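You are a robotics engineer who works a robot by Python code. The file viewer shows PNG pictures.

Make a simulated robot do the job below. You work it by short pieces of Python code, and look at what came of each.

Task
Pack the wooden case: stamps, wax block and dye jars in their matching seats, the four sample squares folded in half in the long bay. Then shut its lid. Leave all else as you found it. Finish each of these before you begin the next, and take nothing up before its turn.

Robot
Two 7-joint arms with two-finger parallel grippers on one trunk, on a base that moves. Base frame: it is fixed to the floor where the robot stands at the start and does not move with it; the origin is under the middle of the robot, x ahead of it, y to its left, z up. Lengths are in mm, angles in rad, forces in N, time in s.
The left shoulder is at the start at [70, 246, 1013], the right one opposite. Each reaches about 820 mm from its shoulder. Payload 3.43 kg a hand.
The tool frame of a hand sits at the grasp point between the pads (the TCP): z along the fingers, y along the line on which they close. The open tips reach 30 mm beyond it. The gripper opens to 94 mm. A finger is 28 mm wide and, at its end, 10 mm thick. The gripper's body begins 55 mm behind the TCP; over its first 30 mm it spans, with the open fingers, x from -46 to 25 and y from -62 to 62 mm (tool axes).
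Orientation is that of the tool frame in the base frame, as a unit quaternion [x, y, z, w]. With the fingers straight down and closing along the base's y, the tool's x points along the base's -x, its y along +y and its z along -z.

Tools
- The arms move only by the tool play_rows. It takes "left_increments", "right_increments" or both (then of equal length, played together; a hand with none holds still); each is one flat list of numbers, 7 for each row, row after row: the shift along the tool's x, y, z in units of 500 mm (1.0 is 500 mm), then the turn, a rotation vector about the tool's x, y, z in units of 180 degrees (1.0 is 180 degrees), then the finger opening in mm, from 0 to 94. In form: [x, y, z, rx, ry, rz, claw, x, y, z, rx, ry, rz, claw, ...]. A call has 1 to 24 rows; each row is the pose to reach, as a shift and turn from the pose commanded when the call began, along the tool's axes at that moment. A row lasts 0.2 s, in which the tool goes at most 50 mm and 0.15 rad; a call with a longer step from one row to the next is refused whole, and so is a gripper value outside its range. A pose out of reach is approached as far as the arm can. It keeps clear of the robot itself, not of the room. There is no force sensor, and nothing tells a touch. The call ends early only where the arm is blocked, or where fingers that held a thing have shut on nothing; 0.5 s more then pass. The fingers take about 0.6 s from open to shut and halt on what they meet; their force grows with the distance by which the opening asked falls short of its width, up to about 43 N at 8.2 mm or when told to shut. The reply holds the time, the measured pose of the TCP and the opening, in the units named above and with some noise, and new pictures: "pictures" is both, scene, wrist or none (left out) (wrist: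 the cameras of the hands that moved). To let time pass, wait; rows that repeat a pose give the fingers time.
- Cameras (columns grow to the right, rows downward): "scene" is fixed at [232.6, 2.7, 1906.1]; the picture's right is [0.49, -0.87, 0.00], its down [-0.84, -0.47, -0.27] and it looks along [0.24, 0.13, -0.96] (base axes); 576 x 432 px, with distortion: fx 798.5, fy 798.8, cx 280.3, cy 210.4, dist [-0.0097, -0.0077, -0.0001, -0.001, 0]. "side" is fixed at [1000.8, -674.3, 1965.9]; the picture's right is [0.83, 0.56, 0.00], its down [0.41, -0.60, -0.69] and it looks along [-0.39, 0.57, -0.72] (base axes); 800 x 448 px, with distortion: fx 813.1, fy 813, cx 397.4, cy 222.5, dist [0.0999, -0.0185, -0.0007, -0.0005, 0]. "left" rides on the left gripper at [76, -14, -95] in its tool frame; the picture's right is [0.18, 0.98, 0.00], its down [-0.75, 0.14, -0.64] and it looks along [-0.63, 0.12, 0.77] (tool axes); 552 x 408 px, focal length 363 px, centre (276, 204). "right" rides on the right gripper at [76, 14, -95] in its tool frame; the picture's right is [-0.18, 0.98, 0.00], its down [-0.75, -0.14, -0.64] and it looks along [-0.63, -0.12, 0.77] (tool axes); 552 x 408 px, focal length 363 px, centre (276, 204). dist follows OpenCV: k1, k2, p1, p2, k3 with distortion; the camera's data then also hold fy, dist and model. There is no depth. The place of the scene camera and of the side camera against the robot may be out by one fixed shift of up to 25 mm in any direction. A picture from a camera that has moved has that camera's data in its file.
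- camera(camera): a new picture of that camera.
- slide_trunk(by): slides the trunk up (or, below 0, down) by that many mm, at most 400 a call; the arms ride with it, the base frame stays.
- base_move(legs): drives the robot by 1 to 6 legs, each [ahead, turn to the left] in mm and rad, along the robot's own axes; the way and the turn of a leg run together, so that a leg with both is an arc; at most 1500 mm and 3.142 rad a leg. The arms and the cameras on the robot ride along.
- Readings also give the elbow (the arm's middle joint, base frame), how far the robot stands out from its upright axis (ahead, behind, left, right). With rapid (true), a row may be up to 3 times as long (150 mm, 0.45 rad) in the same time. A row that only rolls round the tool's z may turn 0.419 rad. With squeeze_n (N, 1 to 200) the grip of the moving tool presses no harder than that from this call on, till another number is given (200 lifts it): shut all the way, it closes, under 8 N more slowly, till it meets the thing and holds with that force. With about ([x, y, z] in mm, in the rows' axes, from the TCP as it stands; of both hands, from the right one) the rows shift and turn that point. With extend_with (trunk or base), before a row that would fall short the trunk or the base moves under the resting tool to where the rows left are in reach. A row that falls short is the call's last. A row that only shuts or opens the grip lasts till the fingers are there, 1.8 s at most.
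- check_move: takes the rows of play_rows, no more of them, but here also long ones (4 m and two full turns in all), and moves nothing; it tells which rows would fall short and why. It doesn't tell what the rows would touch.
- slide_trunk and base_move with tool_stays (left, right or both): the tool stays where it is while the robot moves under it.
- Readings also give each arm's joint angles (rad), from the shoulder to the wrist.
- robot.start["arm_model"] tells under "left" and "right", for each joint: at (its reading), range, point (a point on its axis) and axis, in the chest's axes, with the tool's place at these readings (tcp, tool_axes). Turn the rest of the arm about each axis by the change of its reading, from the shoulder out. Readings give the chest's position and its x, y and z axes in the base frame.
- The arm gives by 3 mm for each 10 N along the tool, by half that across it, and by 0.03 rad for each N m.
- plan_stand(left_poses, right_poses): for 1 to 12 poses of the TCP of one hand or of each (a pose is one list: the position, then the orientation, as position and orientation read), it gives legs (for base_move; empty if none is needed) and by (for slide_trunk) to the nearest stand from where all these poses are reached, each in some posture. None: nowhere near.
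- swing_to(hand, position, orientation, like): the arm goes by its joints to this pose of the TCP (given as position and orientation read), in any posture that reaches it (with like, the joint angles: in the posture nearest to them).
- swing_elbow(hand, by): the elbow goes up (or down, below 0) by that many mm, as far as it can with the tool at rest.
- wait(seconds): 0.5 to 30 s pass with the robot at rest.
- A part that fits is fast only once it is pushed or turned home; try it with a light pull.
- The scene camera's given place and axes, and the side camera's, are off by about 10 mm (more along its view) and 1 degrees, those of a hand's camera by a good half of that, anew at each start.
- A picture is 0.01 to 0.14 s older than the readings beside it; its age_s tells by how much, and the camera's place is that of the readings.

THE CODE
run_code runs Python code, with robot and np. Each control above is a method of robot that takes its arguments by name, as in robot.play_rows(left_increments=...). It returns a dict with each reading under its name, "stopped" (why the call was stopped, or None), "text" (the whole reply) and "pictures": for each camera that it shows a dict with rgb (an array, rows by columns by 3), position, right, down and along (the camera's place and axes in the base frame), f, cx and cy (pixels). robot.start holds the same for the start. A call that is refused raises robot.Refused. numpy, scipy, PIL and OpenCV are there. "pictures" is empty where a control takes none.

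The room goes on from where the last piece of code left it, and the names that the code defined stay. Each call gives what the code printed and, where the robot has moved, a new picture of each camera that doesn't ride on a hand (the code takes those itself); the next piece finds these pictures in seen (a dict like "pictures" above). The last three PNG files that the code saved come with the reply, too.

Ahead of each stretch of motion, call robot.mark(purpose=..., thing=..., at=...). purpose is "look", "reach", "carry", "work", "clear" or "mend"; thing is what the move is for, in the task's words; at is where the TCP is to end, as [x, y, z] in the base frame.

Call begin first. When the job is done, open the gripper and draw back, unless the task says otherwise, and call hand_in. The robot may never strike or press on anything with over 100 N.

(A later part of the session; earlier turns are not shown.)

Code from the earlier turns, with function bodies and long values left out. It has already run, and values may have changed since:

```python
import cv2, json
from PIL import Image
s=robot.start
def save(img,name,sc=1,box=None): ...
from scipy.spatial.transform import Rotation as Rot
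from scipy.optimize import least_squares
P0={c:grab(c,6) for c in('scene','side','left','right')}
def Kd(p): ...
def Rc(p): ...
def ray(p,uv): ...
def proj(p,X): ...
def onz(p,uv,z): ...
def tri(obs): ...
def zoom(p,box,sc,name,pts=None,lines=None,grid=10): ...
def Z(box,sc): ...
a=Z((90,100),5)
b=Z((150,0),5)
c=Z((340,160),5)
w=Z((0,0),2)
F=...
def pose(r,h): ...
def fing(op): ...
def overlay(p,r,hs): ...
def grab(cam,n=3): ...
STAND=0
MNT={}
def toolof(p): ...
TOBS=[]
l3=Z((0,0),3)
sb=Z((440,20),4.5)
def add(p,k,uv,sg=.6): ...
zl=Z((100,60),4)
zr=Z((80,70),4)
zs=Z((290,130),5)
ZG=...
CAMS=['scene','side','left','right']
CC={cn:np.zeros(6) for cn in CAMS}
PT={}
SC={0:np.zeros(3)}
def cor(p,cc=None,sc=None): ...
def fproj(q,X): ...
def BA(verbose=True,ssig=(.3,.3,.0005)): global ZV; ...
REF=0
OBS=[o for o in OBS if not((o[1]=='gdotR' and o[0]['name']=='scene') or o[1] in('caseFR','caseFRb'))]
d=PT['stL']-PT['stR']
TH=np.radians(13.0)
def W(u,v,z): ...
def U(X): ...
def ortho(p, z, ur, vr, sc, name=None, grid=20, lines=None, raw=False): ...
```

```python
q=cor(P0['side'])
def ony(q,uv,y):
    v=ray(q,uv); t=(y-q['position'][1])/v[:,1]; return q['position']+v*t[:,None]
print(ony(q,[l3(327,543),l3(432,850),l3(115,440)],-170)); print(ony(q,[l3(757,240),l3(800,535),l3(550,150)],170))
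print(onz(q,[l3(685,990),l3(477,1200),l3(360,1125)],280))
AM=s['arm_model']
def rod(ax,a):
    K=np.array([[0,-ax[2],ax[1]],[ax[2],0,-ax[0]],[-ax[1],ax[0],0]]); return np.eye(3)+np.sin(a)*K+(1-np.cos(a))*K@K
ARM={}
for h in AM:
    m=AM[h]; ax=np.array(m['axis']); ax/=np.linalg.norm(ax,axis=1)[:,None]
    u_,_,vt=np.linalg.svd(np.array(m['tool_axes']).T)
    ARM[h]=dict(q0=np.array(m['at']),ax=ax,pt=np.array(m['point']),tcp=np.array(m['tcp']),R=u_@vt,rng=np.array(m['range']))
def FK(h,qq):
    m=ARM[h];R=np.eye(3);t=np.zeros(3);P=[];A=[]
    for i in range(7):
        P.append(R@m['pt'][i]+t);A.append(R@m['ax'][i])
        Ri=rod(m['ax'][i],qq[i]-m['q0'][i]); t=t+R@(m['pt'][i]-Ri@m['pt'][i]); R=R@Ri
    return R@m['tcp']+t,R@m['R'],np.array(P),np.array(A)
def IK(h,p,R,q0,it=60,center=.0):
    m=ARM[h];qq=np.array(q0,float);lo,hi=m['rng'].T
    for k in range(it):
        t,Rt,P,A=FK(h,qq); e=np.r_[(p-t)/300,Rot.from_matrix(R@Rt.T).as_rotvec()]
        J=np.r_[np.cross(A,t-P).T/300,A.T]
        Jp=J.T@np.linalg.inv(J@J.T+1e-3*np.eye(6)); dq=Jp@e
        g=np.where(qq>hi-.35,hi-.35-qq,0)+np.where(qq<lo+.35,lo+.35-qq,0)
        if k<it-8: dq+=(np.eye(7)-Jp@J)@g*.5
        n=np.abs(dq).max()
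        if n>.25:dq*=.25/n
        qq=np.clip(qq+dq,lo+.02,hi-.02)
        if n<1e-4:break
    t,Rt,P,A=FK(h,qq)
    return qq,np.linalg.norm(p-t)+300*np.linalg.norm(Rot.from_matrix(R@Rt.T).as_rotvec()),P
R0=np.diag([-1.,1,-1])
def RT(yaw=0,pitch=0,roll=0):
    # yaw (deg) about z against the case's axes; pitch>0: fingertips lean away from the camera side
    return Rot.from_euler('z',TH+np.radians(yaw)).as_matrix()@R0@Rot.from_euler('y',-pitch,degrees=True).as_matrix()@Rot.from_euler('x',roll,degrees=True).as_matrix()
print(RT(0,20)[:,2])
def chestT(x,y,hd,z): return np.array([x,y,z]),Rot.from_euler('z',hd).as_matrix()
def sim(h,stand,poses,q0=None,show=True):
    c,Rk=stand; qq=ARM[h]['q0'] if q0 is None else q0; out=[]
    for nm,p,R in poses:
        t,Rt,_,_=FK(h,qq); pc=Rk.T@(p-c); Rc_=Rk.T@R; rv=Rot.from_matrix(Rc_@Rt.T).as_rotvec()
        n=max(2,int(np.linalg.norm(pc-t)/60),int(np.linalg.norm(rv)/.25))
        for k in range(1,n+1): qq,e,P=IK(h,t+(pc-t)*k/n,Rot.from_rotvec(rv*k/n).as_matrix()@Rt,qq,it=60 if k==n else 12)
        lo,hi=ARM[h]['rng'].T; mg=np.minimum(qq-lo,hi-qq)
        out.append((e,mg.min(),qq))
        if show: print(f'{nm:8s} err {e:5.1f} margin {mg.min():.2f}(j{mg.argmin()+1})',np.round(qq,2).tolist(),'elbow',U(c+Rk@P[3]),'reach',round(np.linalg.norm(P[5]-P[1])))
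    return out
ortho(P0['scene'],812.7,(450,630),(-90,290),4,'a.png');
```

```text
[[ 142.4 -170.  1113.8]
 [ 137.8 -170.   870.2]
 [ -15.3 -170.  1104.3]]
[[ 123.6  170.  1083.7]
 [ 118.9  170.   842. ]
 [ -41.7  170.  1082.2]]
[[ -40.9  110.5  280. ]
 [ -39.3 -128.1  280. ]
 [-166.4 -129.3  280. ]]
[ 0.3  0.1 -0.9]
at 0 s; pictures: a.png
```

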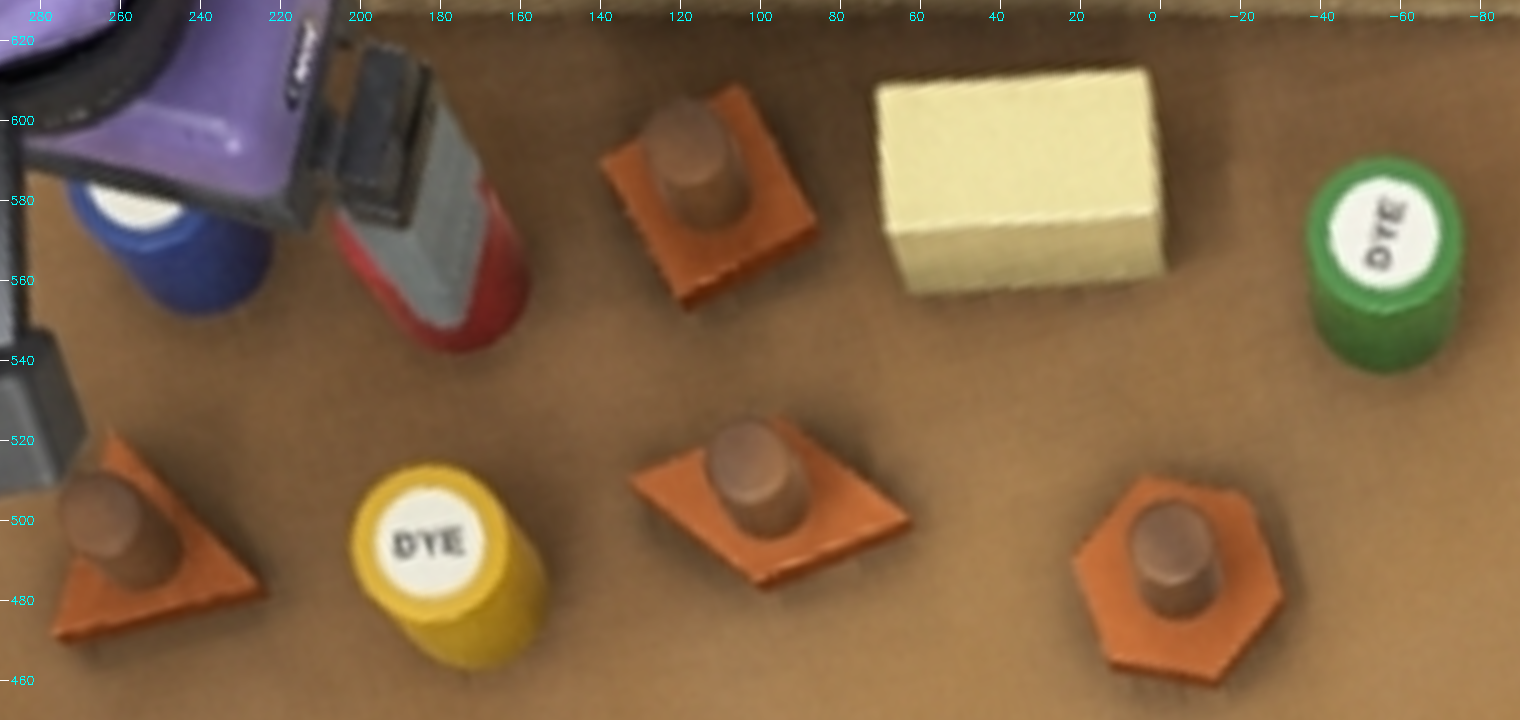

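```python
def onv(q,uv,v0):
    v=U(ray(q,uv)); c0=U(q['position']); t=(v0-c0[1])/v[:,1]; return c0+v*t[:,None]
q=cor(P0['side']); sc_=Z((620,80),4)
print('lid R',onv(q,[sc_(413,757),sc_(524,793),sc_(222,1040)],-104)); print('lid L',onv(q,[sc_(519,58),sc_(606,82),sc_(236,560)],275))
print('handle feet/top',[onv(q,[sc_(512,466),sc_(545,395)],v_) for v_ in(35,45)],[onv(q,[sc_(534,298),sc_(562,262)],v_) for v_ in(125,135)])
X,e=tri([(cor(P0['scene']),b(1497,290)),(q,c(1092,1190))]); print('low rod',U(X),e)
print('upper arm',onv(q,[sc_(137,1016),sc_(165,1095),sc_(340,1080)],U(X)[1]+10),'low arm',onv(q,[c(1057,1100)],U(X)[1]+20))
SEAT=dict(tri=(686.7,70),red=(686.7,4),sq=(686.7,-62),yel=(780,70),wax=(780,4),blu=(780,-62),hex=(873.3,70),grn=(873.3,4),rho=(873.3,-62))
PICK=dict(tri=(491.5,254),red=(565,178.7),sq=(582.3,112.4),yel=(485,174.3),wax=(581,33),blu=(574.6,243.8),hex=(485.6,-4.8),grn=(559.7,-56.6),rho=(505.6,97.4))
YAW=dict(sq=(0,-28.6),tri=(0,-12),hex=(-10,-32),rho=(-103,-5),wax=(-86.4,0),red=(0,-10),blu=(0,-10),yel=(0,-10),grn=(-20,-20))
def trial(ub,vb,hd,z):
    c0=W(ub,vb,z); st=(c0,Rot.from_euler('z',TH+np.radians(hd)).as_matrix()); poses=[]
    for k in YAW: poses+=[(k,W(*PICK[k],855),RT(YAW[k][0])),('  seat',W(*SEAT[k],900),RT(YAW[k][1]))]
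    sim('right',st,poses)
trial(180,10,26,1013); print(); trial(175,10,26,1090)
```

```text
lid R [[ 965.7 -104.  1166.6]
 [ 999.3 -104.  1163.3]
 [ 946.1 -104.  1004.3]]
lid L [[ 966.6  275.  1168.2]
 [ 998.8  275.  1165. ]
 [ 933.3  275.   875.3]]
handle feet/top [array([[ 982.3,   35. , 1173. ],
       [ 982.7,   35. , 1206.1]]), array([[ 984. ,   45. , 1164.4],
       [ 984.4,   45. , 1197.9]])] [array([[ 982.1,  125. , 1174. ],
       [ 985.8,  125. , 1191.9]]), array([[ 983.7,  135. , 1166.2],
       [ 987.4,  135. , 1184.3]])]
low rod [ 812.6 -147.8  839. ] [0.0, 0.0]
upper arm [[ 912.9 -137.8 1045.6]
 [ 930.5 -137.8 1008.1]
 [ 979.3 -137.8 1042.7]] low arm [[ 795.2 -127.8  851.3]]
sq       err   0.0 margin 0.46(j4) [2.27, 0.52, 0.97, 2.06, 1.66, 1.35, -1.83] elbow [ 595.2 -199.  1170.1] reach 375
  seat   err   0.0 margin 0.35(j1) [2.62, 1.1, 0.64, 2.1, 1.43, 1.71, -1.95] elbow [ 545.2 -364.  1128.8] reach 364
tri      err   0.0 margin 0.44(j2) [2.11, 0.03, 1.19, 1.7, 1.7, 1.42, -1.64] elbow [ 571.8  -53.6 1153.2] reach 458
  seat   err   0.0 margin 0.65(j1) [2.32, 0.67, 0.9, 1.84, 1.63, 1.56, -2.03] elbow [ 592.3 -243.9 1162.8] reach 426
hex      err  88.8 margin 0.02(j4) [2.47, 0.92, 0.92, 2.49, 1.53, 1.43, -1.46] elbow [ 567.1 -315.2 1154.1] reach 259
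  seat   err   0.0 margin 0.68(j7) [2.03, 0.39, 0.84, 0.93, 1.71, 1.72, -2.33] elbow [ 620.6 -149.5 1117.5] reach 585
rho      err   0.0 margin 0.24(j4) [2.32, 0.51, 1.04, 2.27, 1.67, 1.3, 0.22] elbow [ 586.4 -197.8 1183.1] reach 320
  seat   err   0.0 margin 0.15(j7) [2.21, 0.75, 0.75, 1.25, 1.6, 1.69, -2.85] elbow [ 605.4 -260.7 1129.2] reach 541
wax      err   0.0 margin 0.23(j4) [2.33, 0.84, 0.91, 2.28, 1.5, 1.46, -0.38] elbow [ 586.8 -287.1 1146.2] reach 316
  seat   err   0.0 margin 0.43(j7) [2.3, 0.77, 0.8, 1.62, 1.58, 1.63, -2.57] elbow [ 593.9 -269.9 1146. ] reach 474
red      err   0.0 margin 0.64(j4) [2.15, 0.33, 1.09, 1.87, 1.64, 1.41, -1.78] elbow [ 600.5 -136.3 1155.7] reach 420
  seat   err   0.0 margin 0.52(j4) [2.43, 0.89, 0.81, 1.99, 1.54, 1.61, -2.14] elbow [ 574.3 -306.5 1150.8] reach 391
blu      err   0.0 margin 0.53(j2) [2.08, 0.13, 1.12, 1.59, 1.68, 1.46, -1.86] elbow [ 590.   -77.2 1142.4] reach 481
  seat   err   0.0 margin 0.51(j7) [2.43, 0.95, 0.69, 1.73, 1.51, 1.67, -2.49] elbow [ 572.9 -322.1 1137.2] reach 452
yel      err   0.0 margin 0.48(j4) [2.17, 0.27, 1.18, 2.03, 1.65, 1.37, -1.53] elbow [ 590.8 -120.5 1166.1] reach 381
  seat   err   0.0 margin 0.65(j7) [2.2, 0.58, 0.88, 1.47, 1.64, 1.62, -2.35] elbow [ 607.2 -212.2 1147.2] reach 503
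grn      err  32.2 margin 0.02(j4) [2.62, 1.24, 0.65, 2.49, 1.32, 1.66, -1.71] elbow [ 537.  -387.8 1098.2] reach 259
  seat   err   0.0 margin 0.46(j7) [2.12, 0.58, 0.8, 1.13, 1.67, 1.69, -2.54] elbow [ 616.5 -209.  1128.3] reach 560

sq       err   0.0 margin 0.47(j4) [2.12, 0.47, 0.89, 2.04, 1.54, 1.19, -1.71] elbow [ 609.3 -176.8 1213.5] reach 379
  seat   err   0.0 margin 0.40(j4) [2.52, 1.04, 0.5, 2.11, 1.45, 1.42, -1.82] elbow [ 554.5 -349.2 1203.3] reach 361
tri      err   0.0 margin 0.39(j2) [1.98, -0.01, 1.09, 1.69, 1.62, 1.27, -1.55] elbow [ 575.8  -35.4 1193.1] reach 461
  seat   err   0.0 margin 0.66(j4) [2.2, 0.64, 0.82, 1.86, 1.61, 1.35, -1.93] elbow [ 602.9 -229.1 1217.7] reach 423
hex      err  79.4 margin 0.02(j4) [2.32, 0.78, 0.73, 2.49, 1.3, 1.19, -1.26] elbow [ 587.6 -274.1 1222.6] reach 259
  seat   err   0.0 margin 0.75(j7) [1.91, 0.39, 0.8, 0.94, 1.77, 1.54, -2.25] elbow [ 625.  -143.9 1163.3] reach 584
rho      err   0.0 margin 0.26(j4) [2.21, 0.4, 0.89, 2.25, 1.56, 1.08, 0.37] elbow [ 594.7 -161.3 1239.6] reach 324
  seat   err   0.0 margin 0.23(j7) [2.08, 0.75, 0.71, 1.25, 1.67, 1.49, -2.77] elbow [ 612.8 -253.7 1180.2] reach 541
wax      err   0.0 margin 0.25(j4) [2.2, 0.76, 0.79, 2.27, 1.39, 1.24, -0.24] elbow [ 600.8 -261.7 1204.8] reach 321
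  seat   err   0.0 margin 0.52(j7) [2.19, 0.75, 0.73, 1.63, 1.62, 1.41, -2.48] elbow [ 602.8 -258.  1202.8] reach 472
red      err   0.0 margin 0.66(j4) [2.04, 0.27, 0.98, 1.85, 1.59, 1.23, -1.68] elbow [ 605.2 -114.3 1204. ] reach 423
  seat   err   0.0 margin 0.51(j4) [2.33, 0.84, 0.69, 2.0, 1.54, 1.36, -2.03] elbow [ 584.3 -289.7 1216.5] reach 388
blu      err   0.0 margin 0.49(j2) [1.96, 0.09, 1.02, 1.57, 1.65, 1.29, -1.78] elbow [ 592.7  -60.4 1186.1] reach 484
  seat   err   0.0 margin 0.61(j7) [2.31, 0.92, 0.61, 1.73, 1.55, 1.43, -2.39] elbow [ 582.3 -310.4 1199.5] reach 450
yel      err   0.0 margin 0.49(j4) [2.05, 0.2, 1.05, 2.02, 1.54, 1.21, -1.41] elbow [ 596.7  -95.7 1210.5] reach 384
  seat   err   0.0 margin 0.74(j7) [2.08, 0.57, 0.82, 1.48, 1.67, 1.42, -2.26] elbow [ 615.3 -202.1 1197.8] reach 501
grn      err  18.3 margin 0.02(j4) [2.49, 1.1, 0.45, 2.49, 1.22, 1.33, -1.52] elbow [ 552.9 -361.  1187. ] reach 259
  seat   err   0.0 margin 0.54(j7) [2.01, 0.57, 0.74, 1.13, 1.74, 1.49, -2.46] elbow [ 622.4 -201.1 1178.2] reach 559
at 0 s; pictures: none, as the robot has not moved
```

```python
def trial(d,hd,z,show=False):
    c0=np.array([d,0,z]); st=(c0,Rot.from_euler('z',np.radians(hd)).as_matrix()); poses=[]
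    for k in YAW: poses+=[(k,W(*PICK[k],855),RT(YAW[k][0])),('  seat',W(*SEAT[k],900),RT(YAW[k][1]))]
    o=sim('right',st,poses,show=show); print(d,hd,z,'maxerr',round(max(x[0] for x in o),1),[round(x[1],2) for x in o])
for d,hd,z in((208,39,1213),(208,30,1213),(230,30,1213),(230,25,1213),(250,20,1213),(220,30,1160),(250,20,1160),(270,13,1213)): trial(d,hd,z)
trial(230,28,1200,True)
```

```text
208 39 1213 maxerr 0.0 [np.float64(0.57), np.float64(0.48), np.float64(0.24), np.float64(0.81), np.float64(0.2), np.float64(0.71), np.float64(0.55), np.float64(0.46), np.float64(0.48), np.float64(0.75), np.float64(0.52), np.float64(0.62), np.float64(0.32), np.float64(0.82), np.float64(0.46), np.float64(0.9), np.float64(0.2), np.float64(0.74)]
208 30 1213 maxerr 1428.6 [np.float64(0.39), np.float64(0.63), np.float64(0.06), np.float64(0.77), np.float64(0.32), np.float64(0.03), np.float64(0.02), np.float64(0.02), np.float64(0.02), np.float64(0.02), np.float64(0.02), np.float64(0.02), np.float64(0.02), np.float64(0.02), np.float64(0.02), np.float64(0.02), np.float64(0.02), np.float64(0.02)]
230 30 1213 maxerr 0.0 [np.float64(0.36), np.float64(0.57), np.float64(0.03), np.float64(0.76), np.float64(0.3), np.float64(0.33), np.float64(0.6), np.float64(0.37), np.float64(0.59), np.float64(0.64), np.float64(0.35), np.float64(0.73), np.float64(0.1), np.float64(0.71), np.float64(0.32), np.float64(0.67), np.float64(0.3), np.float64(0.59)]
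230 25 1213 maxerr 83.5 [np.float64(0.33), np.float64(0.66), np.float64(0.02), np.float64(0.63), np.float64(0.36), np.float64(0.25), np.float64(0.51), np.float64(0.3), np.float64(0.67), np.float64(0.59), np.float64(0.24), np.float64(0.83), np.float64(0.02), np.float64(0.63), np.float64(0.23), np.float64(0.5), np.float64(0.37), np.float64(0.44)]
250 20 1213 maxerr 179.4 [np.float64(0.28), np.float64(0.7), np.float64(0.02), np.float64(0.49), np.float64(0.41), np.float64(0.13), np.float64(0.38), np.float64(0.28), np.float64(0.64), np.float64(0.56), np.float64(0.12), np.float64(0.73), np.float64(0.02), np.float64(0.59), np.float64(0.11), np.float64(0.35), np.float64(0.4), np.float64(0.28)]
220 30 1160 maxerr 0.0 [np.float64(0.42), np.float64(0.54), np.float64(0.06), np.float64(0.78), np.float64(0.22), np.float64(0.36), np.float64(0.6), np.float64(0.34), np.float64(0.53), np.float64(0.61), np.float64(0.37), np.float64(0.71), np.float64(0.14), np.float64(0.69), np.float64(0.34), np.float64(0.69), np.float64(0.23), np.float64(0.56)]
250 20 1160 maxerr 167.6 [np.float64(0.29), np.float64(0.64), np.float64(0.02), np.float64(0.51), np.float64(0.32), np.float64(0.15), np.float64(0.38), np.float64(0.29), np.float64(0.64), np.float64(0.56), np.float64(0.13), np.float64(0.74), np.float64(0.02), np.float64(0.6), np.float64(0.11), np.float64(0.39), np.float64(0.32), np.float64(0.35)]
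270 13 1213 maxerr 988.4 [np.float64(0.17), np.float64(0.76), np.float64(0.02), np.float64(0.3), np.float64(0.47), np.float64(0.02), np.float64(0.02), np.float64(0.36), np.float64(0.02), np.float64(0.34), np.float64(0.02), np.float64(0.54), np.float64(0.02), np.float64(0.62), np.float64(0.02), np.float64(0.15), np.float64(0.38), np.float64(0.02)]
sq       err   0.0 margin 0.35(j2) [1.76, -0.05, 0.95, 1.63, 1.47, 1.1, -1.62] elbow [ 621.  -159.3 1238.5] reach 472
  seat   err   0.0 margin 0.59(j4) [1.99, 0.51, 0.78, 1.92, 1.47, 1.08, -1.48] elbow [ 627.4 -327.4 1287. ] reach 407
tri      err  25.3 margin 0.02(j2) [1.16, -0.38, 1.46, 1.09, 0.67, 1.75, -1.87] elbow [ 547.2  -80.3 1093.9] reach 564
  seat   err   0.0 margin 0.72(j2) [1.3, 0.32, 1.58, 1.55, 0.76, 1.8, -1.99] elbow [ 636.2 -260.2 1124.8] reach 489
hex      err   0.0 margin 0.30(j4) [1.13, 0.47, 1.39, 2.21, 0.45, 1.83, -1.49] elbow [ 617.5 -311.6 1080.3] reach 335
  seat   err   4.1 margin 0.09(j4) [1.38, -0.25, 1.62, 0.13, 0.94, 1.68, -2.45] elbow [ 589.  -105.5 1150.2] reach 627
rho      err 1106.6 margin 0.02(j4) [-0.89, -0.38, 2.55, 0.05, 2.63, 0.19, -2.98] elbow [ 142.1 -201.2 1014.9] reach 625
  seat   err 1721.6 margin 0.02(j4) [2.95, 2.55, -0.85, 0.05, -0.62, -2.84, -2.22] elbow [ 364.2 -418.5  948.8] reach 625
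wax      err 1482.0 margin 0.02(j4) [2.95, 2.55, -0.9, 0.05, -1.23, -1.19, -2.98] elbow [ 362.9 -418.1  948.5] reach 625
  seat   err 1754.9 margin 0.02(j4) [2.95, 2.55, -0.72, 0.05, -1.47, -1.23, -2.98] elbow [ 367.7 -419.9  949.8] reach 625
red      err 1556.1 margin 0.02(j4) [2.95, 2.55, -0.26, 0.05, -1.33, -1.06, -2.98] elbow [ 377.5 -427.5  955.1] reach 625
  seat   err 1473.0 margin 0.02(j4) [2.95, 2.55, -0.06, 0.05, -1.34, -1.03, -2.98] elbow [ 380.2 -431.9  958.2] reach 625
blu      err 1630.5 margin 0.02(j4) [2.95, 2.39, 0.02, 0.05, -1.45, -0.8, -2.98] elbow [ 395.6 -466.7  987.7] reach 625
  seat   err 1513.2 margin 0.02(j4) [2.95, 2.29, 0.06, 0.05, -1.49, -0.66, -2.98] elbow [ 404.7 -485.  1008.2] reach 625
yel      err 1700.9 margin 0.02(j4) [2.95, 1.79, 0.28, 0.05, -1.23, -1.02, -2.98] elbow [ 445.7 -541.9 1140.3] reach 625
  seat   err   0.0 margin 0.46(j2) [1.78, 0.05, 0.86, 1.15, -0.69, -1.24, 1.66] elbow [ 631.8 -190.6 1241.2] reach 556
grn      err   0.0 margin 0.30(j4) [2.17, 0.06, 0.54, 2.21, -1.36, -0.55, 2.52] elbow [ 601.6 -208.2 1341.6] reach 335
  seat   err   0.0 margin 0.50(j2) [1.68, 0.09, 0.82, 0.81, -0.55, -1.35, 1.53] elbow [ 637.6 -201.8 1211.6] reach 597
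230 28 1200 maxerr 1754.9 [np.float64(0.35), np.float64(0.59), np.float64(0.02), np.float64(0.72), np.float64(0.3), np.float64(0.09), np.float64(0.02), np.float64(0.02), np.float64(0.02), np.float64(0.02), np.float64(0.02), np.float64(0.02), np.float64(0.02), np.float64(0.02), np.float64(0.02), np.float64(0.46), np.float64(0.3), np.float64(0.5)]
at 0 s; pictures: none, as the robot has not moved
```

```python
LAST=s; CMD={}; OPEN={'left':94.,'right':94.}
def sync(r,hs=('left','right')):
    global LAST; LAST=r
    for h in hs: CMD[h]=pose(r,h)
def show(r,hs=('left','right')):
    if r['stopped']: print('STOPPED',r['stopped'])
    for h in hs:
        t,R=pose(r,h); e=Rot.from_matrix(Rot.from_euler('z',-TH).as_matrix()@R@R0.T).as_euler('ZYX',degrees=True)
        d=Rot.from_matrix(R@CMD[h][1].T).as_rotvec()
        print(h,'uvz',U(t),'ypr',e,'open',r[h+'_opening'],'| off cmd',U(t-CMD[h][0]),np.degrees(d),'q',np.round(r[h+'_joint angles'],2).tolist(),'elbow',U(r[h+'_elbow']))
    print('t',r['t'],'chest',U(r['chest position']))
robot.mark(purpose='reach',thing='stamps',at=[673,244,1238])
r=robot.slide_trunk(by=200); print(r['text'])
r=robot.base_move(legs=[[210,0],[0,np.radians(39)]]); print(r['text'])
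sync(r); show(r); STAND=1; REF=1
P1={cn:grab(cn) for cn in('left','right')}
save(P1['left']['rgb'],'a.png',2); save(P1['right']['rgb'],'b.png',2)
```

```text
t: 3.1
left_position: [476.6, 315.1, 1176.3]
left_orientation: [0.001, 1.0, 0.0, 0.001]
left_opening: 94.0
left_joint angles: [2.632, 0.955, 0.693, 1.784, -0.442, -1.869, 1.155]
left_elbow: [179.0, 472.0, 1361.0]
right_position: [515.3, -103.4, 1236.9]
right_orientation: [0.001, 1.0, 0.0, 0.0]
right_opening: 94.0
right_joint angles: [2.421, 0.374, 0.998, 1.412, 1.758, 1.888, -2.948]
right_elbow: [266.0, -329.0, 1411.0]
trunk travel left (down, up): [-793.0, 47.0]
robot x, y, heading: [-2.3, -0.9, 0.002]
stands out: [570.0, 270.0, 550.0, 410.0]
chest position: [0.4, 0.2, 1212.4]
chest axes: [[1.0, 0.0, -0.0004], [0.0, 1.0, -0.0002], [0.0004, 0.0002, 1.0]]
t: 6.7
left_position: [383.8, 542.5, 1177.4]
left_orientation: [-0.331, 0.944, 0.0, 0.001]
left_opening: 94.0
left_joint angles: [2.637, 0.955, 0.691, 1.785, -0.44, -1.871, 1.157]
left_elbow: [53.0, 479.0, 1361.0]
right_position: [676.9, 241.1, 1237.7]
right_orientation: [-0.331, 0.944, 0.001, 0.0]
right_opening: 94.0
right_joint angles: [2.421, 0.372, 0.998, 1.408, 1.756, 1.892, -2.95]
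right_elbow: [622.0, -90.0, 1411.0]
trunk travel left (down, up): [-792.0, 48.0]
robot x, y, heading: [210.5, -1.1, 0.677]
stands out: [570.0, 270.0, 550.0, 410.0]
chest position: [210.0, -0.7, 1212.4]
chest axes: [[0.7799, 0.6259, -0.0002], [-0.6259, 0.7799, 0.0006], [0.0006, -0.0003, 1.0]]
left uvz [ 496.   442.3 1177.4] ypr [25.6 -0.1 -0. ] open 94.0 | off cmd [0. 0. 0.] [0. 0. 0.] q [2.64, 0.96, 0.69, 1.78, -0.44, -1.87, 1.16] elbow [ 159.4  454.8 1361. ]
right uvz [ 713.8   82.7 1237.7] ypr [25.6 -0.   0.1] open 94.0 | off cmd [0. 0. 0.] [0. 0. 0.] q [2.42, 0.37, 1.0, 1.41, 1.76, 1.89, -2.95] elbow [ 585.8 -227.6 1411. ]
t 6.7 chest [ 204.5  -47.9 1212.4]
at 7 s; pictures: scene, side, a.png, b.png
```

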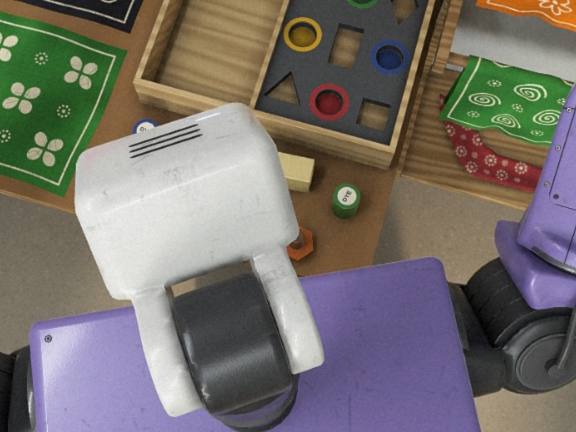

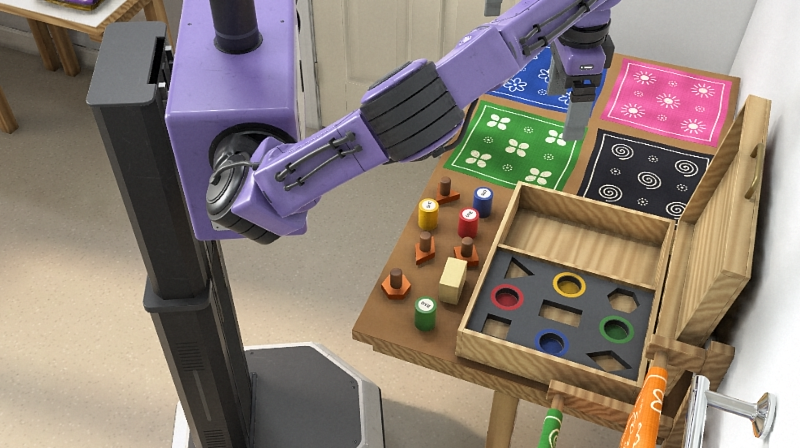

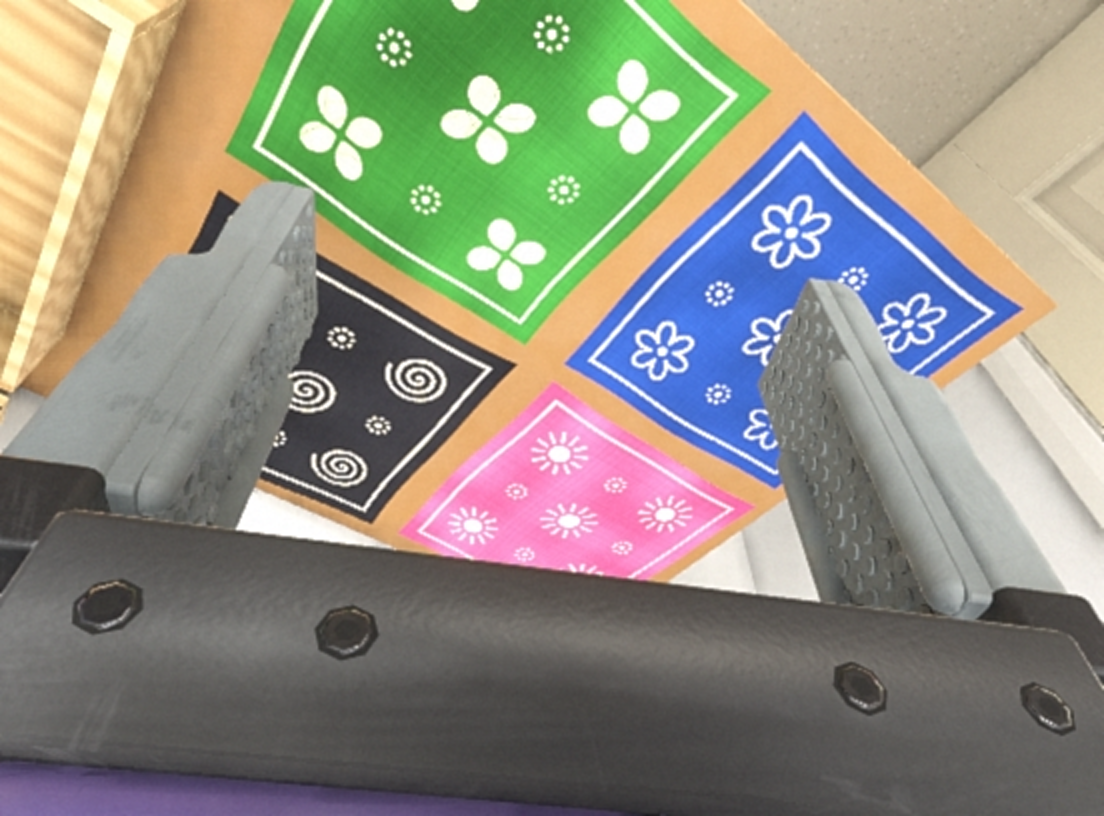

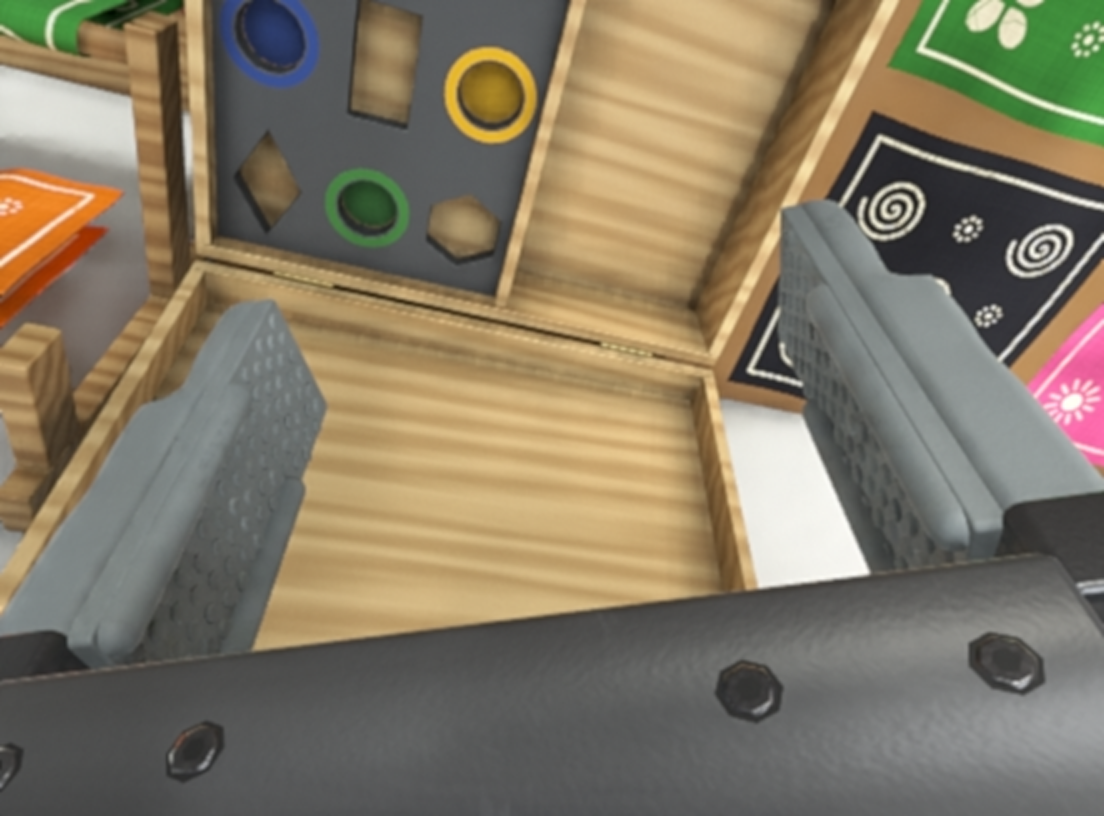

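```python
def wp(p,R=None,op=None,v=42,r=40): return dict(p=np.array(p,float),R=R,op=op,v=v,r=r)
def plan(paths,acc=16):
    hs=list(paths); n=len(paths[hs[0]]); S=[];ops=[]
    for h in hs:
        p0,Rs=CMD[h]; st=[np.zeros(6)];o=[OPEN[h]];Rl=Rs
        for w_ in paths[h]:
            Rl=w_['R'] if w_['R'] is not None else Rl
            st.append(np.r_[Rs.T@(w_['p']-p0),Rot.from_matrix(Rs.T@Rl).as_rotvec()*320]); o.append(o[-1] if w_['op'] is None else w_['op'])
        S.append(np.array(st));ops.append(o)
    S=np.concatenate(S,1); met=lambda d:np.max(np.linalg.norm(d.reshape(d.shape[:-1]+(-1,3)),axis=-1),-1)
    w0=paths[hs[0]]; L=met(np.diff(S,axis=0)); pts=[S[0]];seg=[0]
    cut=[0]+[min(w0[i]['r'],L[i]*(.5 if i>0 else .9),L[i+1]*(.5 if i<n-2 else .9)) for i in range(n-1)]+[0]
    for i in range(n):
        d=(S[i+1]-S[i])/max(L[i],1e-9); A=S[i]+d*cut[i]; B=S[i+1]-d*cut[i+1]
        m=max(2,int(met(B-A)*2))
        for t in np.linspace(0,1,m+1)[1:]: pts.append(A+(B-A)*t);seg.append(i)
        if i<n-1 and cut[i+1]>0:
            C=S[i+1]+(S[i+2]-S[i+1])/max(L[i+1],1e-9)*cut[i+1]
            for t in np.linspace(0,1,int(cut[i+1]*4)+3)[1:]: pts.append((1-t)**2*B+2*t*(1-t)*S[i+1]+t*t*C);seg.append(i if t<.5 else i+1)
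    pts=np.array(pts);seg=np.array(seg);ds=np.maximum(met(np.diff(pts,axis=0)),1e-6); v=np.array([w0[i]['v'] for i in seg],float); v[0]=v[-1]=0
    for i in range(1,len(v)): v[i]=min(v[i],np.sqrt(v[i-1]**2+2*acc*ds[i-1]))
    for i in range(len(v)-2,-1,-1): v[i]=min(v[i],np.sqrt(v[i+1]**2+2*acc*ds[i]))
    T=np.r_[0,np.cumsum(ds/np.maximum((v[1:]+v[:-1])/2,1e-3))]; N=max(1,int(np.ceil(T[-1]-.2))); tt=np.linspace(0,T[-1],N+1)[1:]
    X=np.array([np.interp(tt,T,pts[:,j]) for j in range(pts.shape[1])]).T; sg=seg[np.minimum(np.searchsorted(T,tt),len(seg)-1)]
    out={}
    for k,h in enumerate(hs):
        out[h]=np.c_[X[:,6*k:6*k+3]/500,X[:,6*k+3:6*k+6]/320/np.pi,[ops[k][i+1] for i in sg]]
    return out
def play(rows,check=False,**kw):
    hs=list(rows); N=len(rows[hs[0]]); assert N<=24,N
    args={h+'_increments':[float(x) for x in rows[h].ravel()] for h in hs}
    if check: r=robot.check_move(**args); print(N,'rows:',r['text']); return r
    r=robot.play_rows(**args,**kw)
    global LAST; LAST=r
    for h in hs:
        p0,Rs=CMD[h]; e=rows[h][-1]; CMD[h]=(p0+Rs@e[:3]*500,Rs@Rot.from_rotvec(e[3:6]*np.pi).as_matrix()); OPEN[h]=e[6]
    print(N,'rows'); show(r,hs)
    if r['stopped']: print(r['text']); sync(r,hs); raise RuntimeError('stopped')
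    return r
def go(h,wps,check=False,**kw): return play(plan({h:wps}),check,**kw)
def grip(h,op,n=1,**kw):
    hs=[h] if isinstance(h,str) else h
    return play({k:np.array([[0,0,0,0,0,0,op]]*n,float) for k in hs},**kw)
def mark(purpose,thing,at): robot.mark(purpose=purpose,thing=thing,at=[round(float(x),1) for x in at])
path=[wp(W(582.3,112.4,990),RT(0),46,r=80),wp(W(582.3,112.4,925))]
go('right',path,check=True)
mark('reach','square stamp',W(582.3,112.4,856))
go('right',path)
P2=grab('right'); save(P2['rgb'],'a.png',2.5)
```

```text
11 rows: every row is in reach
11 rows
right uvz [581.3 112.7 925.2] ypr [ 0.1 -0.1 -0.2] open 46.0 | off cmd [-1.   0.3  0.2] [-0.2 -0.1  0.1] q [1.96, 0.22, 0.91, 1.87, 1.53, 1.11, -1.56] elbow [ 636.9 -157.3 1306. ]
t 9.3 chest [ 204.1  -47.3 1211.9]
at 9 s; pictures: scene, side, a.png
```

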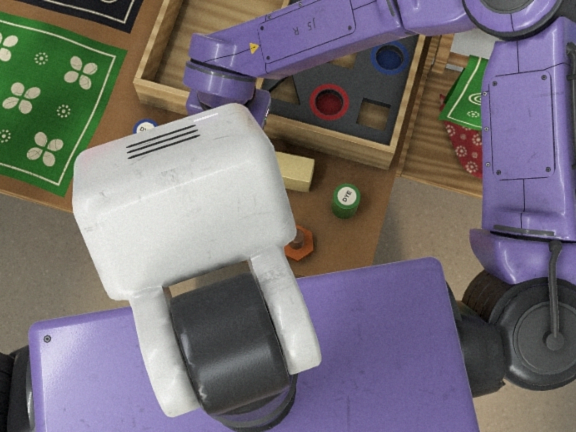

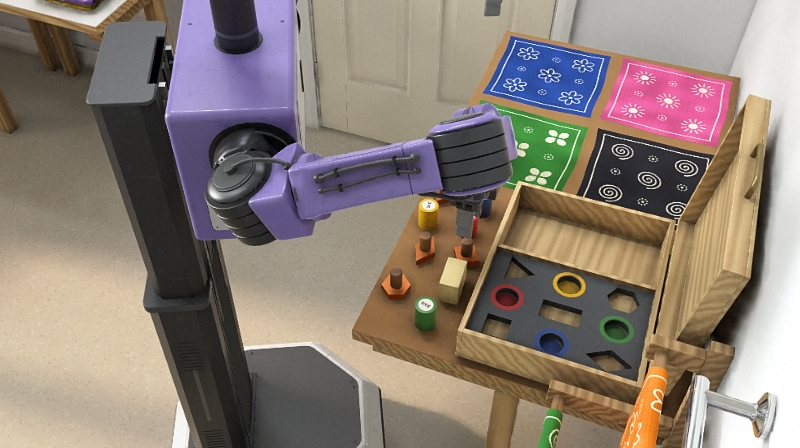

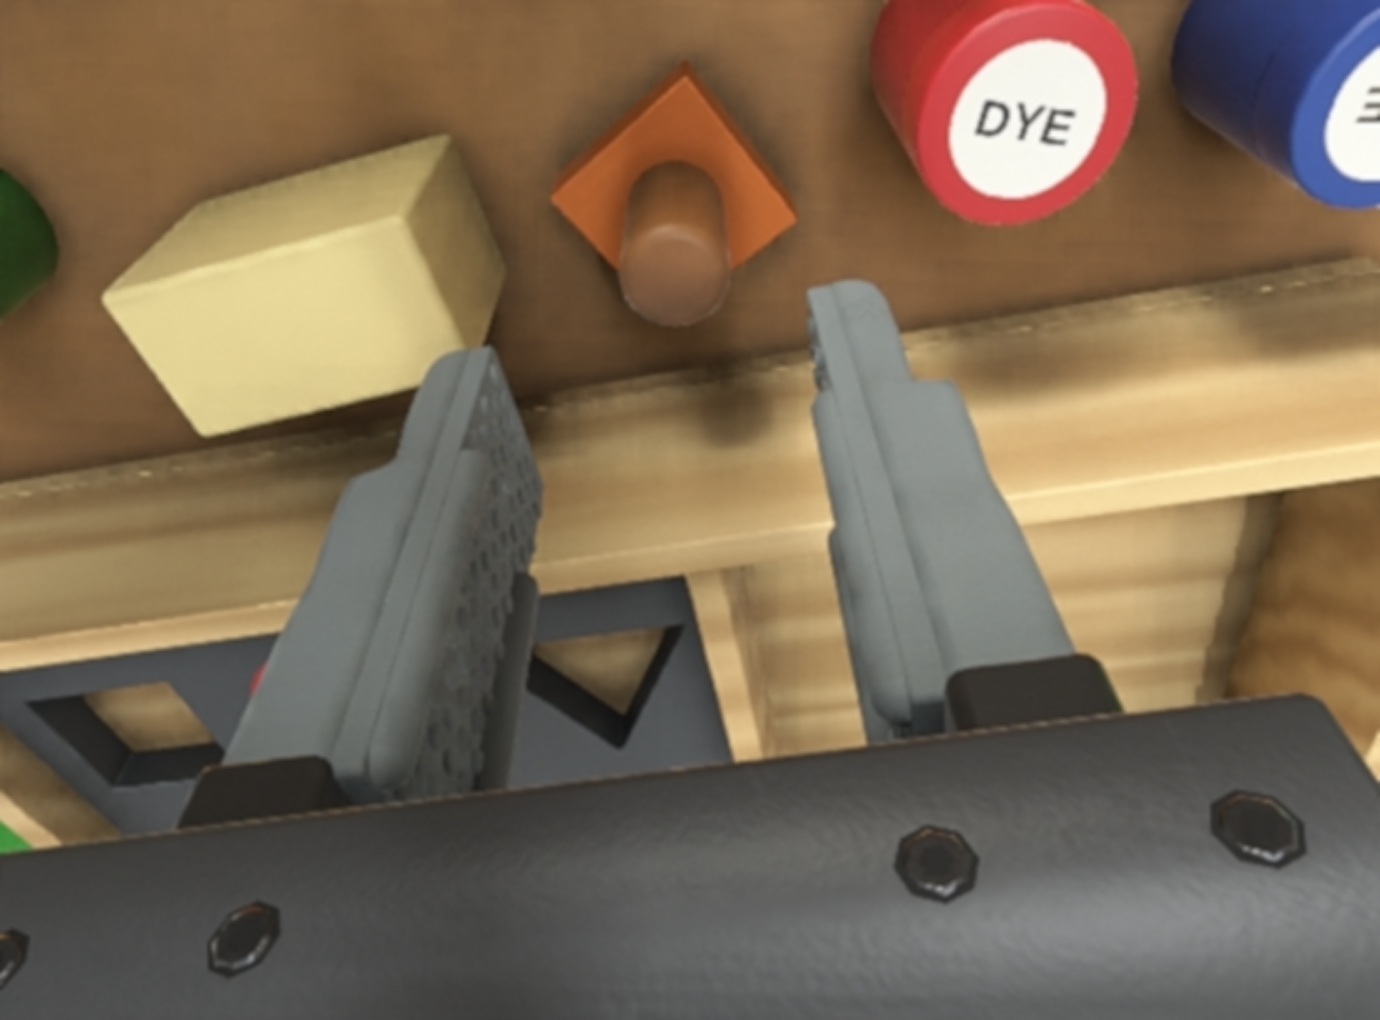

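```python
w25=Z((0,0),2.5)
for k,uv in dict(sqk=(675,275),red=(1028,119),waxFL=(402,215),waxFR=(103,297),waxBR=(205,437),waxFLb=(447,134),sqFF=(684,76),sqFL=(793,221),sqFR=(552,200),stL=(686,623),stA=(621,749),ssBR=(113,787),ssFR=(26,703)).items(): add(P2,k,w25(*uv),.8)
add(P0['scene'],'sqFR',a(816,342),.7); add(P0['scene'],'sqBB',a(788,217),.7); add(P0['scene'],'ssBR',b(1207,526)); add(P0['scene'],'ssFR',b(1173,654))
for k,uv in dict(ryel=(490,95),rgrn=(368,208),swBL=(409,129),swBR=(348,117),swFL=(423,15),srF=(269,129),srB=(268,234),srL=(303,191),srR=(234,180)).items(): add(P1['right'],k,w(*uv),.8)
for k,uv in dict(rgrn=(1383,847),srB=(1461,1041),srL=(1357,951),shFL=(1392,638),shBL=(1468,660),shB=(1500,725),shBR=(1450,768),shF=(1337,682)).items(): add(P0['side'],k,c(*uv),.6)
add(P0['scene'],'srR',b(1345,37))
for k,uv in dict(shF=(469,193),shFL=(502,220),shBL=(494,254),shB=(458,265),shBR=(427,236),shFR=(432,204)).items(): add(P1['right'],k,w(*uv),1)
ZG['foam']+=['rgrn','srB','srL','srR','shF','shFL','shBL','shB','shBR','shFR','ssBR','ssFR']; ZG['sbase']+=['sqFR','sqBB']
# cloth marks, left camera and side camera
for k,uvl,uvs in(('gflBR',(341,132),None),('gflC',(488,118),(347,575)),('gflBL',(506,254),(527,530)),('gflFL',(634,106),(266,460)),('gdB',(426,199),(489,615)),('gdL',(563,189),(398,494)),('gdotR',(394,47),None),
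   ('bFR',(792,232),(338,291)),('bBR',(662,350),(587,351)),('bFL',(909,323),(399,151)),('bdR',(719,293),(460,324)),('bdB',(718,394),(626,276)),
   ('pFR',(559,454),(869,407)),('pC',(569,521),(1027,363)),('pFL',(665,514),(922,260)),('pBR',(473,526),(1139,478)),('kdF',(341,338),(789,681)),('kdL',(377,425),(958,624))):
    add(P1['left'],k,w(*uvl),.8)
    if uvs: add(P0['side'],k,sb(*uvs),.6)
add(P1['right'],'kdF',w(967,228),.8); add(P1['right'],'kdL',w(988,316),.8); add(P1['right'],'gdB',w(1088,39),.8)
add(P1['left'],'tabFL',w(1057,303),1); add(P0['side'],'tabFL',sb(301,48),.7); ZG['table'].append('tabFL')
for xyz,uv in(((13.3,-23,30),w25(491,346)),((13.3,23,30),w25(808,291)),((-13.3,-23,30),w25(543,490))): TOBS.append((P2,P2,np.array(xyz),np.array(uv),1.5))
BA(False,ssig=(1,1,.002))
for n in sorted(PT): print(n,U(PT[n]),end='; ')
```

```text
rms 0.5128071187754287
 out side caseFL [-2.1  3.2]
scene [ 1.9 13.7 -2.8] [0.77, 0.22, -0.05] [7.  6.9 3.9]
side [-7.6  1.9 10.9] [0.04, 0.64, 0.11] [4.1 3.5 4.7]
left [-0.4 -0.2  0.9] [-0.4, -0.14, -0.41] [0.6 0.5 0.7]
right [ 2.3 -2.4  4.4] [0.44, 0.59, 0.62] [0.4 0.4 0.6]
{'table': (np.float64(799.1), np.float64(1.0)), 'knob': (np.float64(849.2), np.float64(0.9)), 'jar': (np.float64(850.6), np.float64(0.9)), 'wax': (np.float64(847.1), np.float64(0.7)), 'rim': (np.float64(873.1), np.float64(2.0)), 'foam': (np.float64(857.6), np.float64(0.7)), 'sbase': (np.float64(812.5), np.float64(1.4))} {0: [-0.1301, 0.4386, 0.0006], 1: [-0.0002, -0.0001, -0.0]}
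bBR [659.2 666.9 799.1]; bFL [525.9 802.5 799.3]; bFR [527.9 671.8 798.4]; bdB [664.3 733.9 800.6]; bdR [593.9 665.2 799.8]; blu [575.3 244.2 850.5]; caseFL [633.1 273.8 873.1]; caseFR [ 636.1 -102.6  872.5]; caseFRb [ 631.3 -102.7  798.1]; gdB [660.9 451.4 799.4]; gdL [598.6 522.3 799.9]; gdotR [588.3 387.5 800. ]; gflBL [663.1 519.2 798.9]; gflBR [653.9 385.  799.9]; gflC [590.2 456.  798.8]; gflFL [529.5 526.4 797.3]; gflFR [521.7 391.6 797.8]; grn [560.7 -55.1 850.5]; hexk [487.3  -3.7 849.2]; kdF [800.7 455.1 800.4]; kdL [866.4 521.1 801.4]; pBR [930.4 660.4 800.3]; pC [867.  731.7 801. ]; pFL [804.  801.1 800. ]; pFR [799.8 669.2 800.8]; rblu [779.9 -60.3 857.6]; red [565.8 179.5 850.6]; rgrn [872.9   5.1 857.6]; rhok [507.   98.3 849.2]; rred [687.2   5.4 857.6]; ryel [780.1  70.6 857.6]; shB [900.4  71.1 857.5]; shBL [885.7  95.  857.6]; shBR [886.9  46.4 857.5]; shF [845.8  69.2 857.6]; shFL [859.6  95.1 857.6]; shFR [859.2  46.4 857.6]; sqBB [610.7 105.5 812.5]; sqFF [557.1 120.8 812.5]; sqFL [592.2 139.6 812.5]; sqFR [577.   86.7 812.5]; sqk [583.3 113.6 849.1]; srB [909.2 -60.6 857.5]; srF [835.4 -60.9 857.6]; srL [872.2 -38.6 857.5]; srR [873.3 -82.3 857.5]; ssBL [707.6 -39.4 857.6]; ssBR [707.2 -81.1 857.6]; ssFL [666.5 -39.6 857.6]; ssFR [666.8 -81.1 857.6]; stA [719.1  70.9 857.6]; stL [671.2  99.  857.6]; stR [671.2  43.7 857.5]; swBL [813.5  24.3 857.6]; swBR [813.9 -13.5 857.6]; swFL [746.4  23.6 857.6]; swFR [746.4 -13.9 857.6]; tabFL [448.8 877.7 799.1]; tabcorner [ 446.4 -113.9  799.1]; waxBL [597.   67.4 847.1]; waxBR [601.6   2.9 847.1]; waxFL [562.7  65.6 847. ]; waxFLb [562.6  64.7 799.1]; waxFR [567.2   0.7 847.1]; waxFRb [567.    0.5 799.2]; yel [486.1 174.3 850.5];
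at 9 s; pictures: none, as the robot has not moved
```

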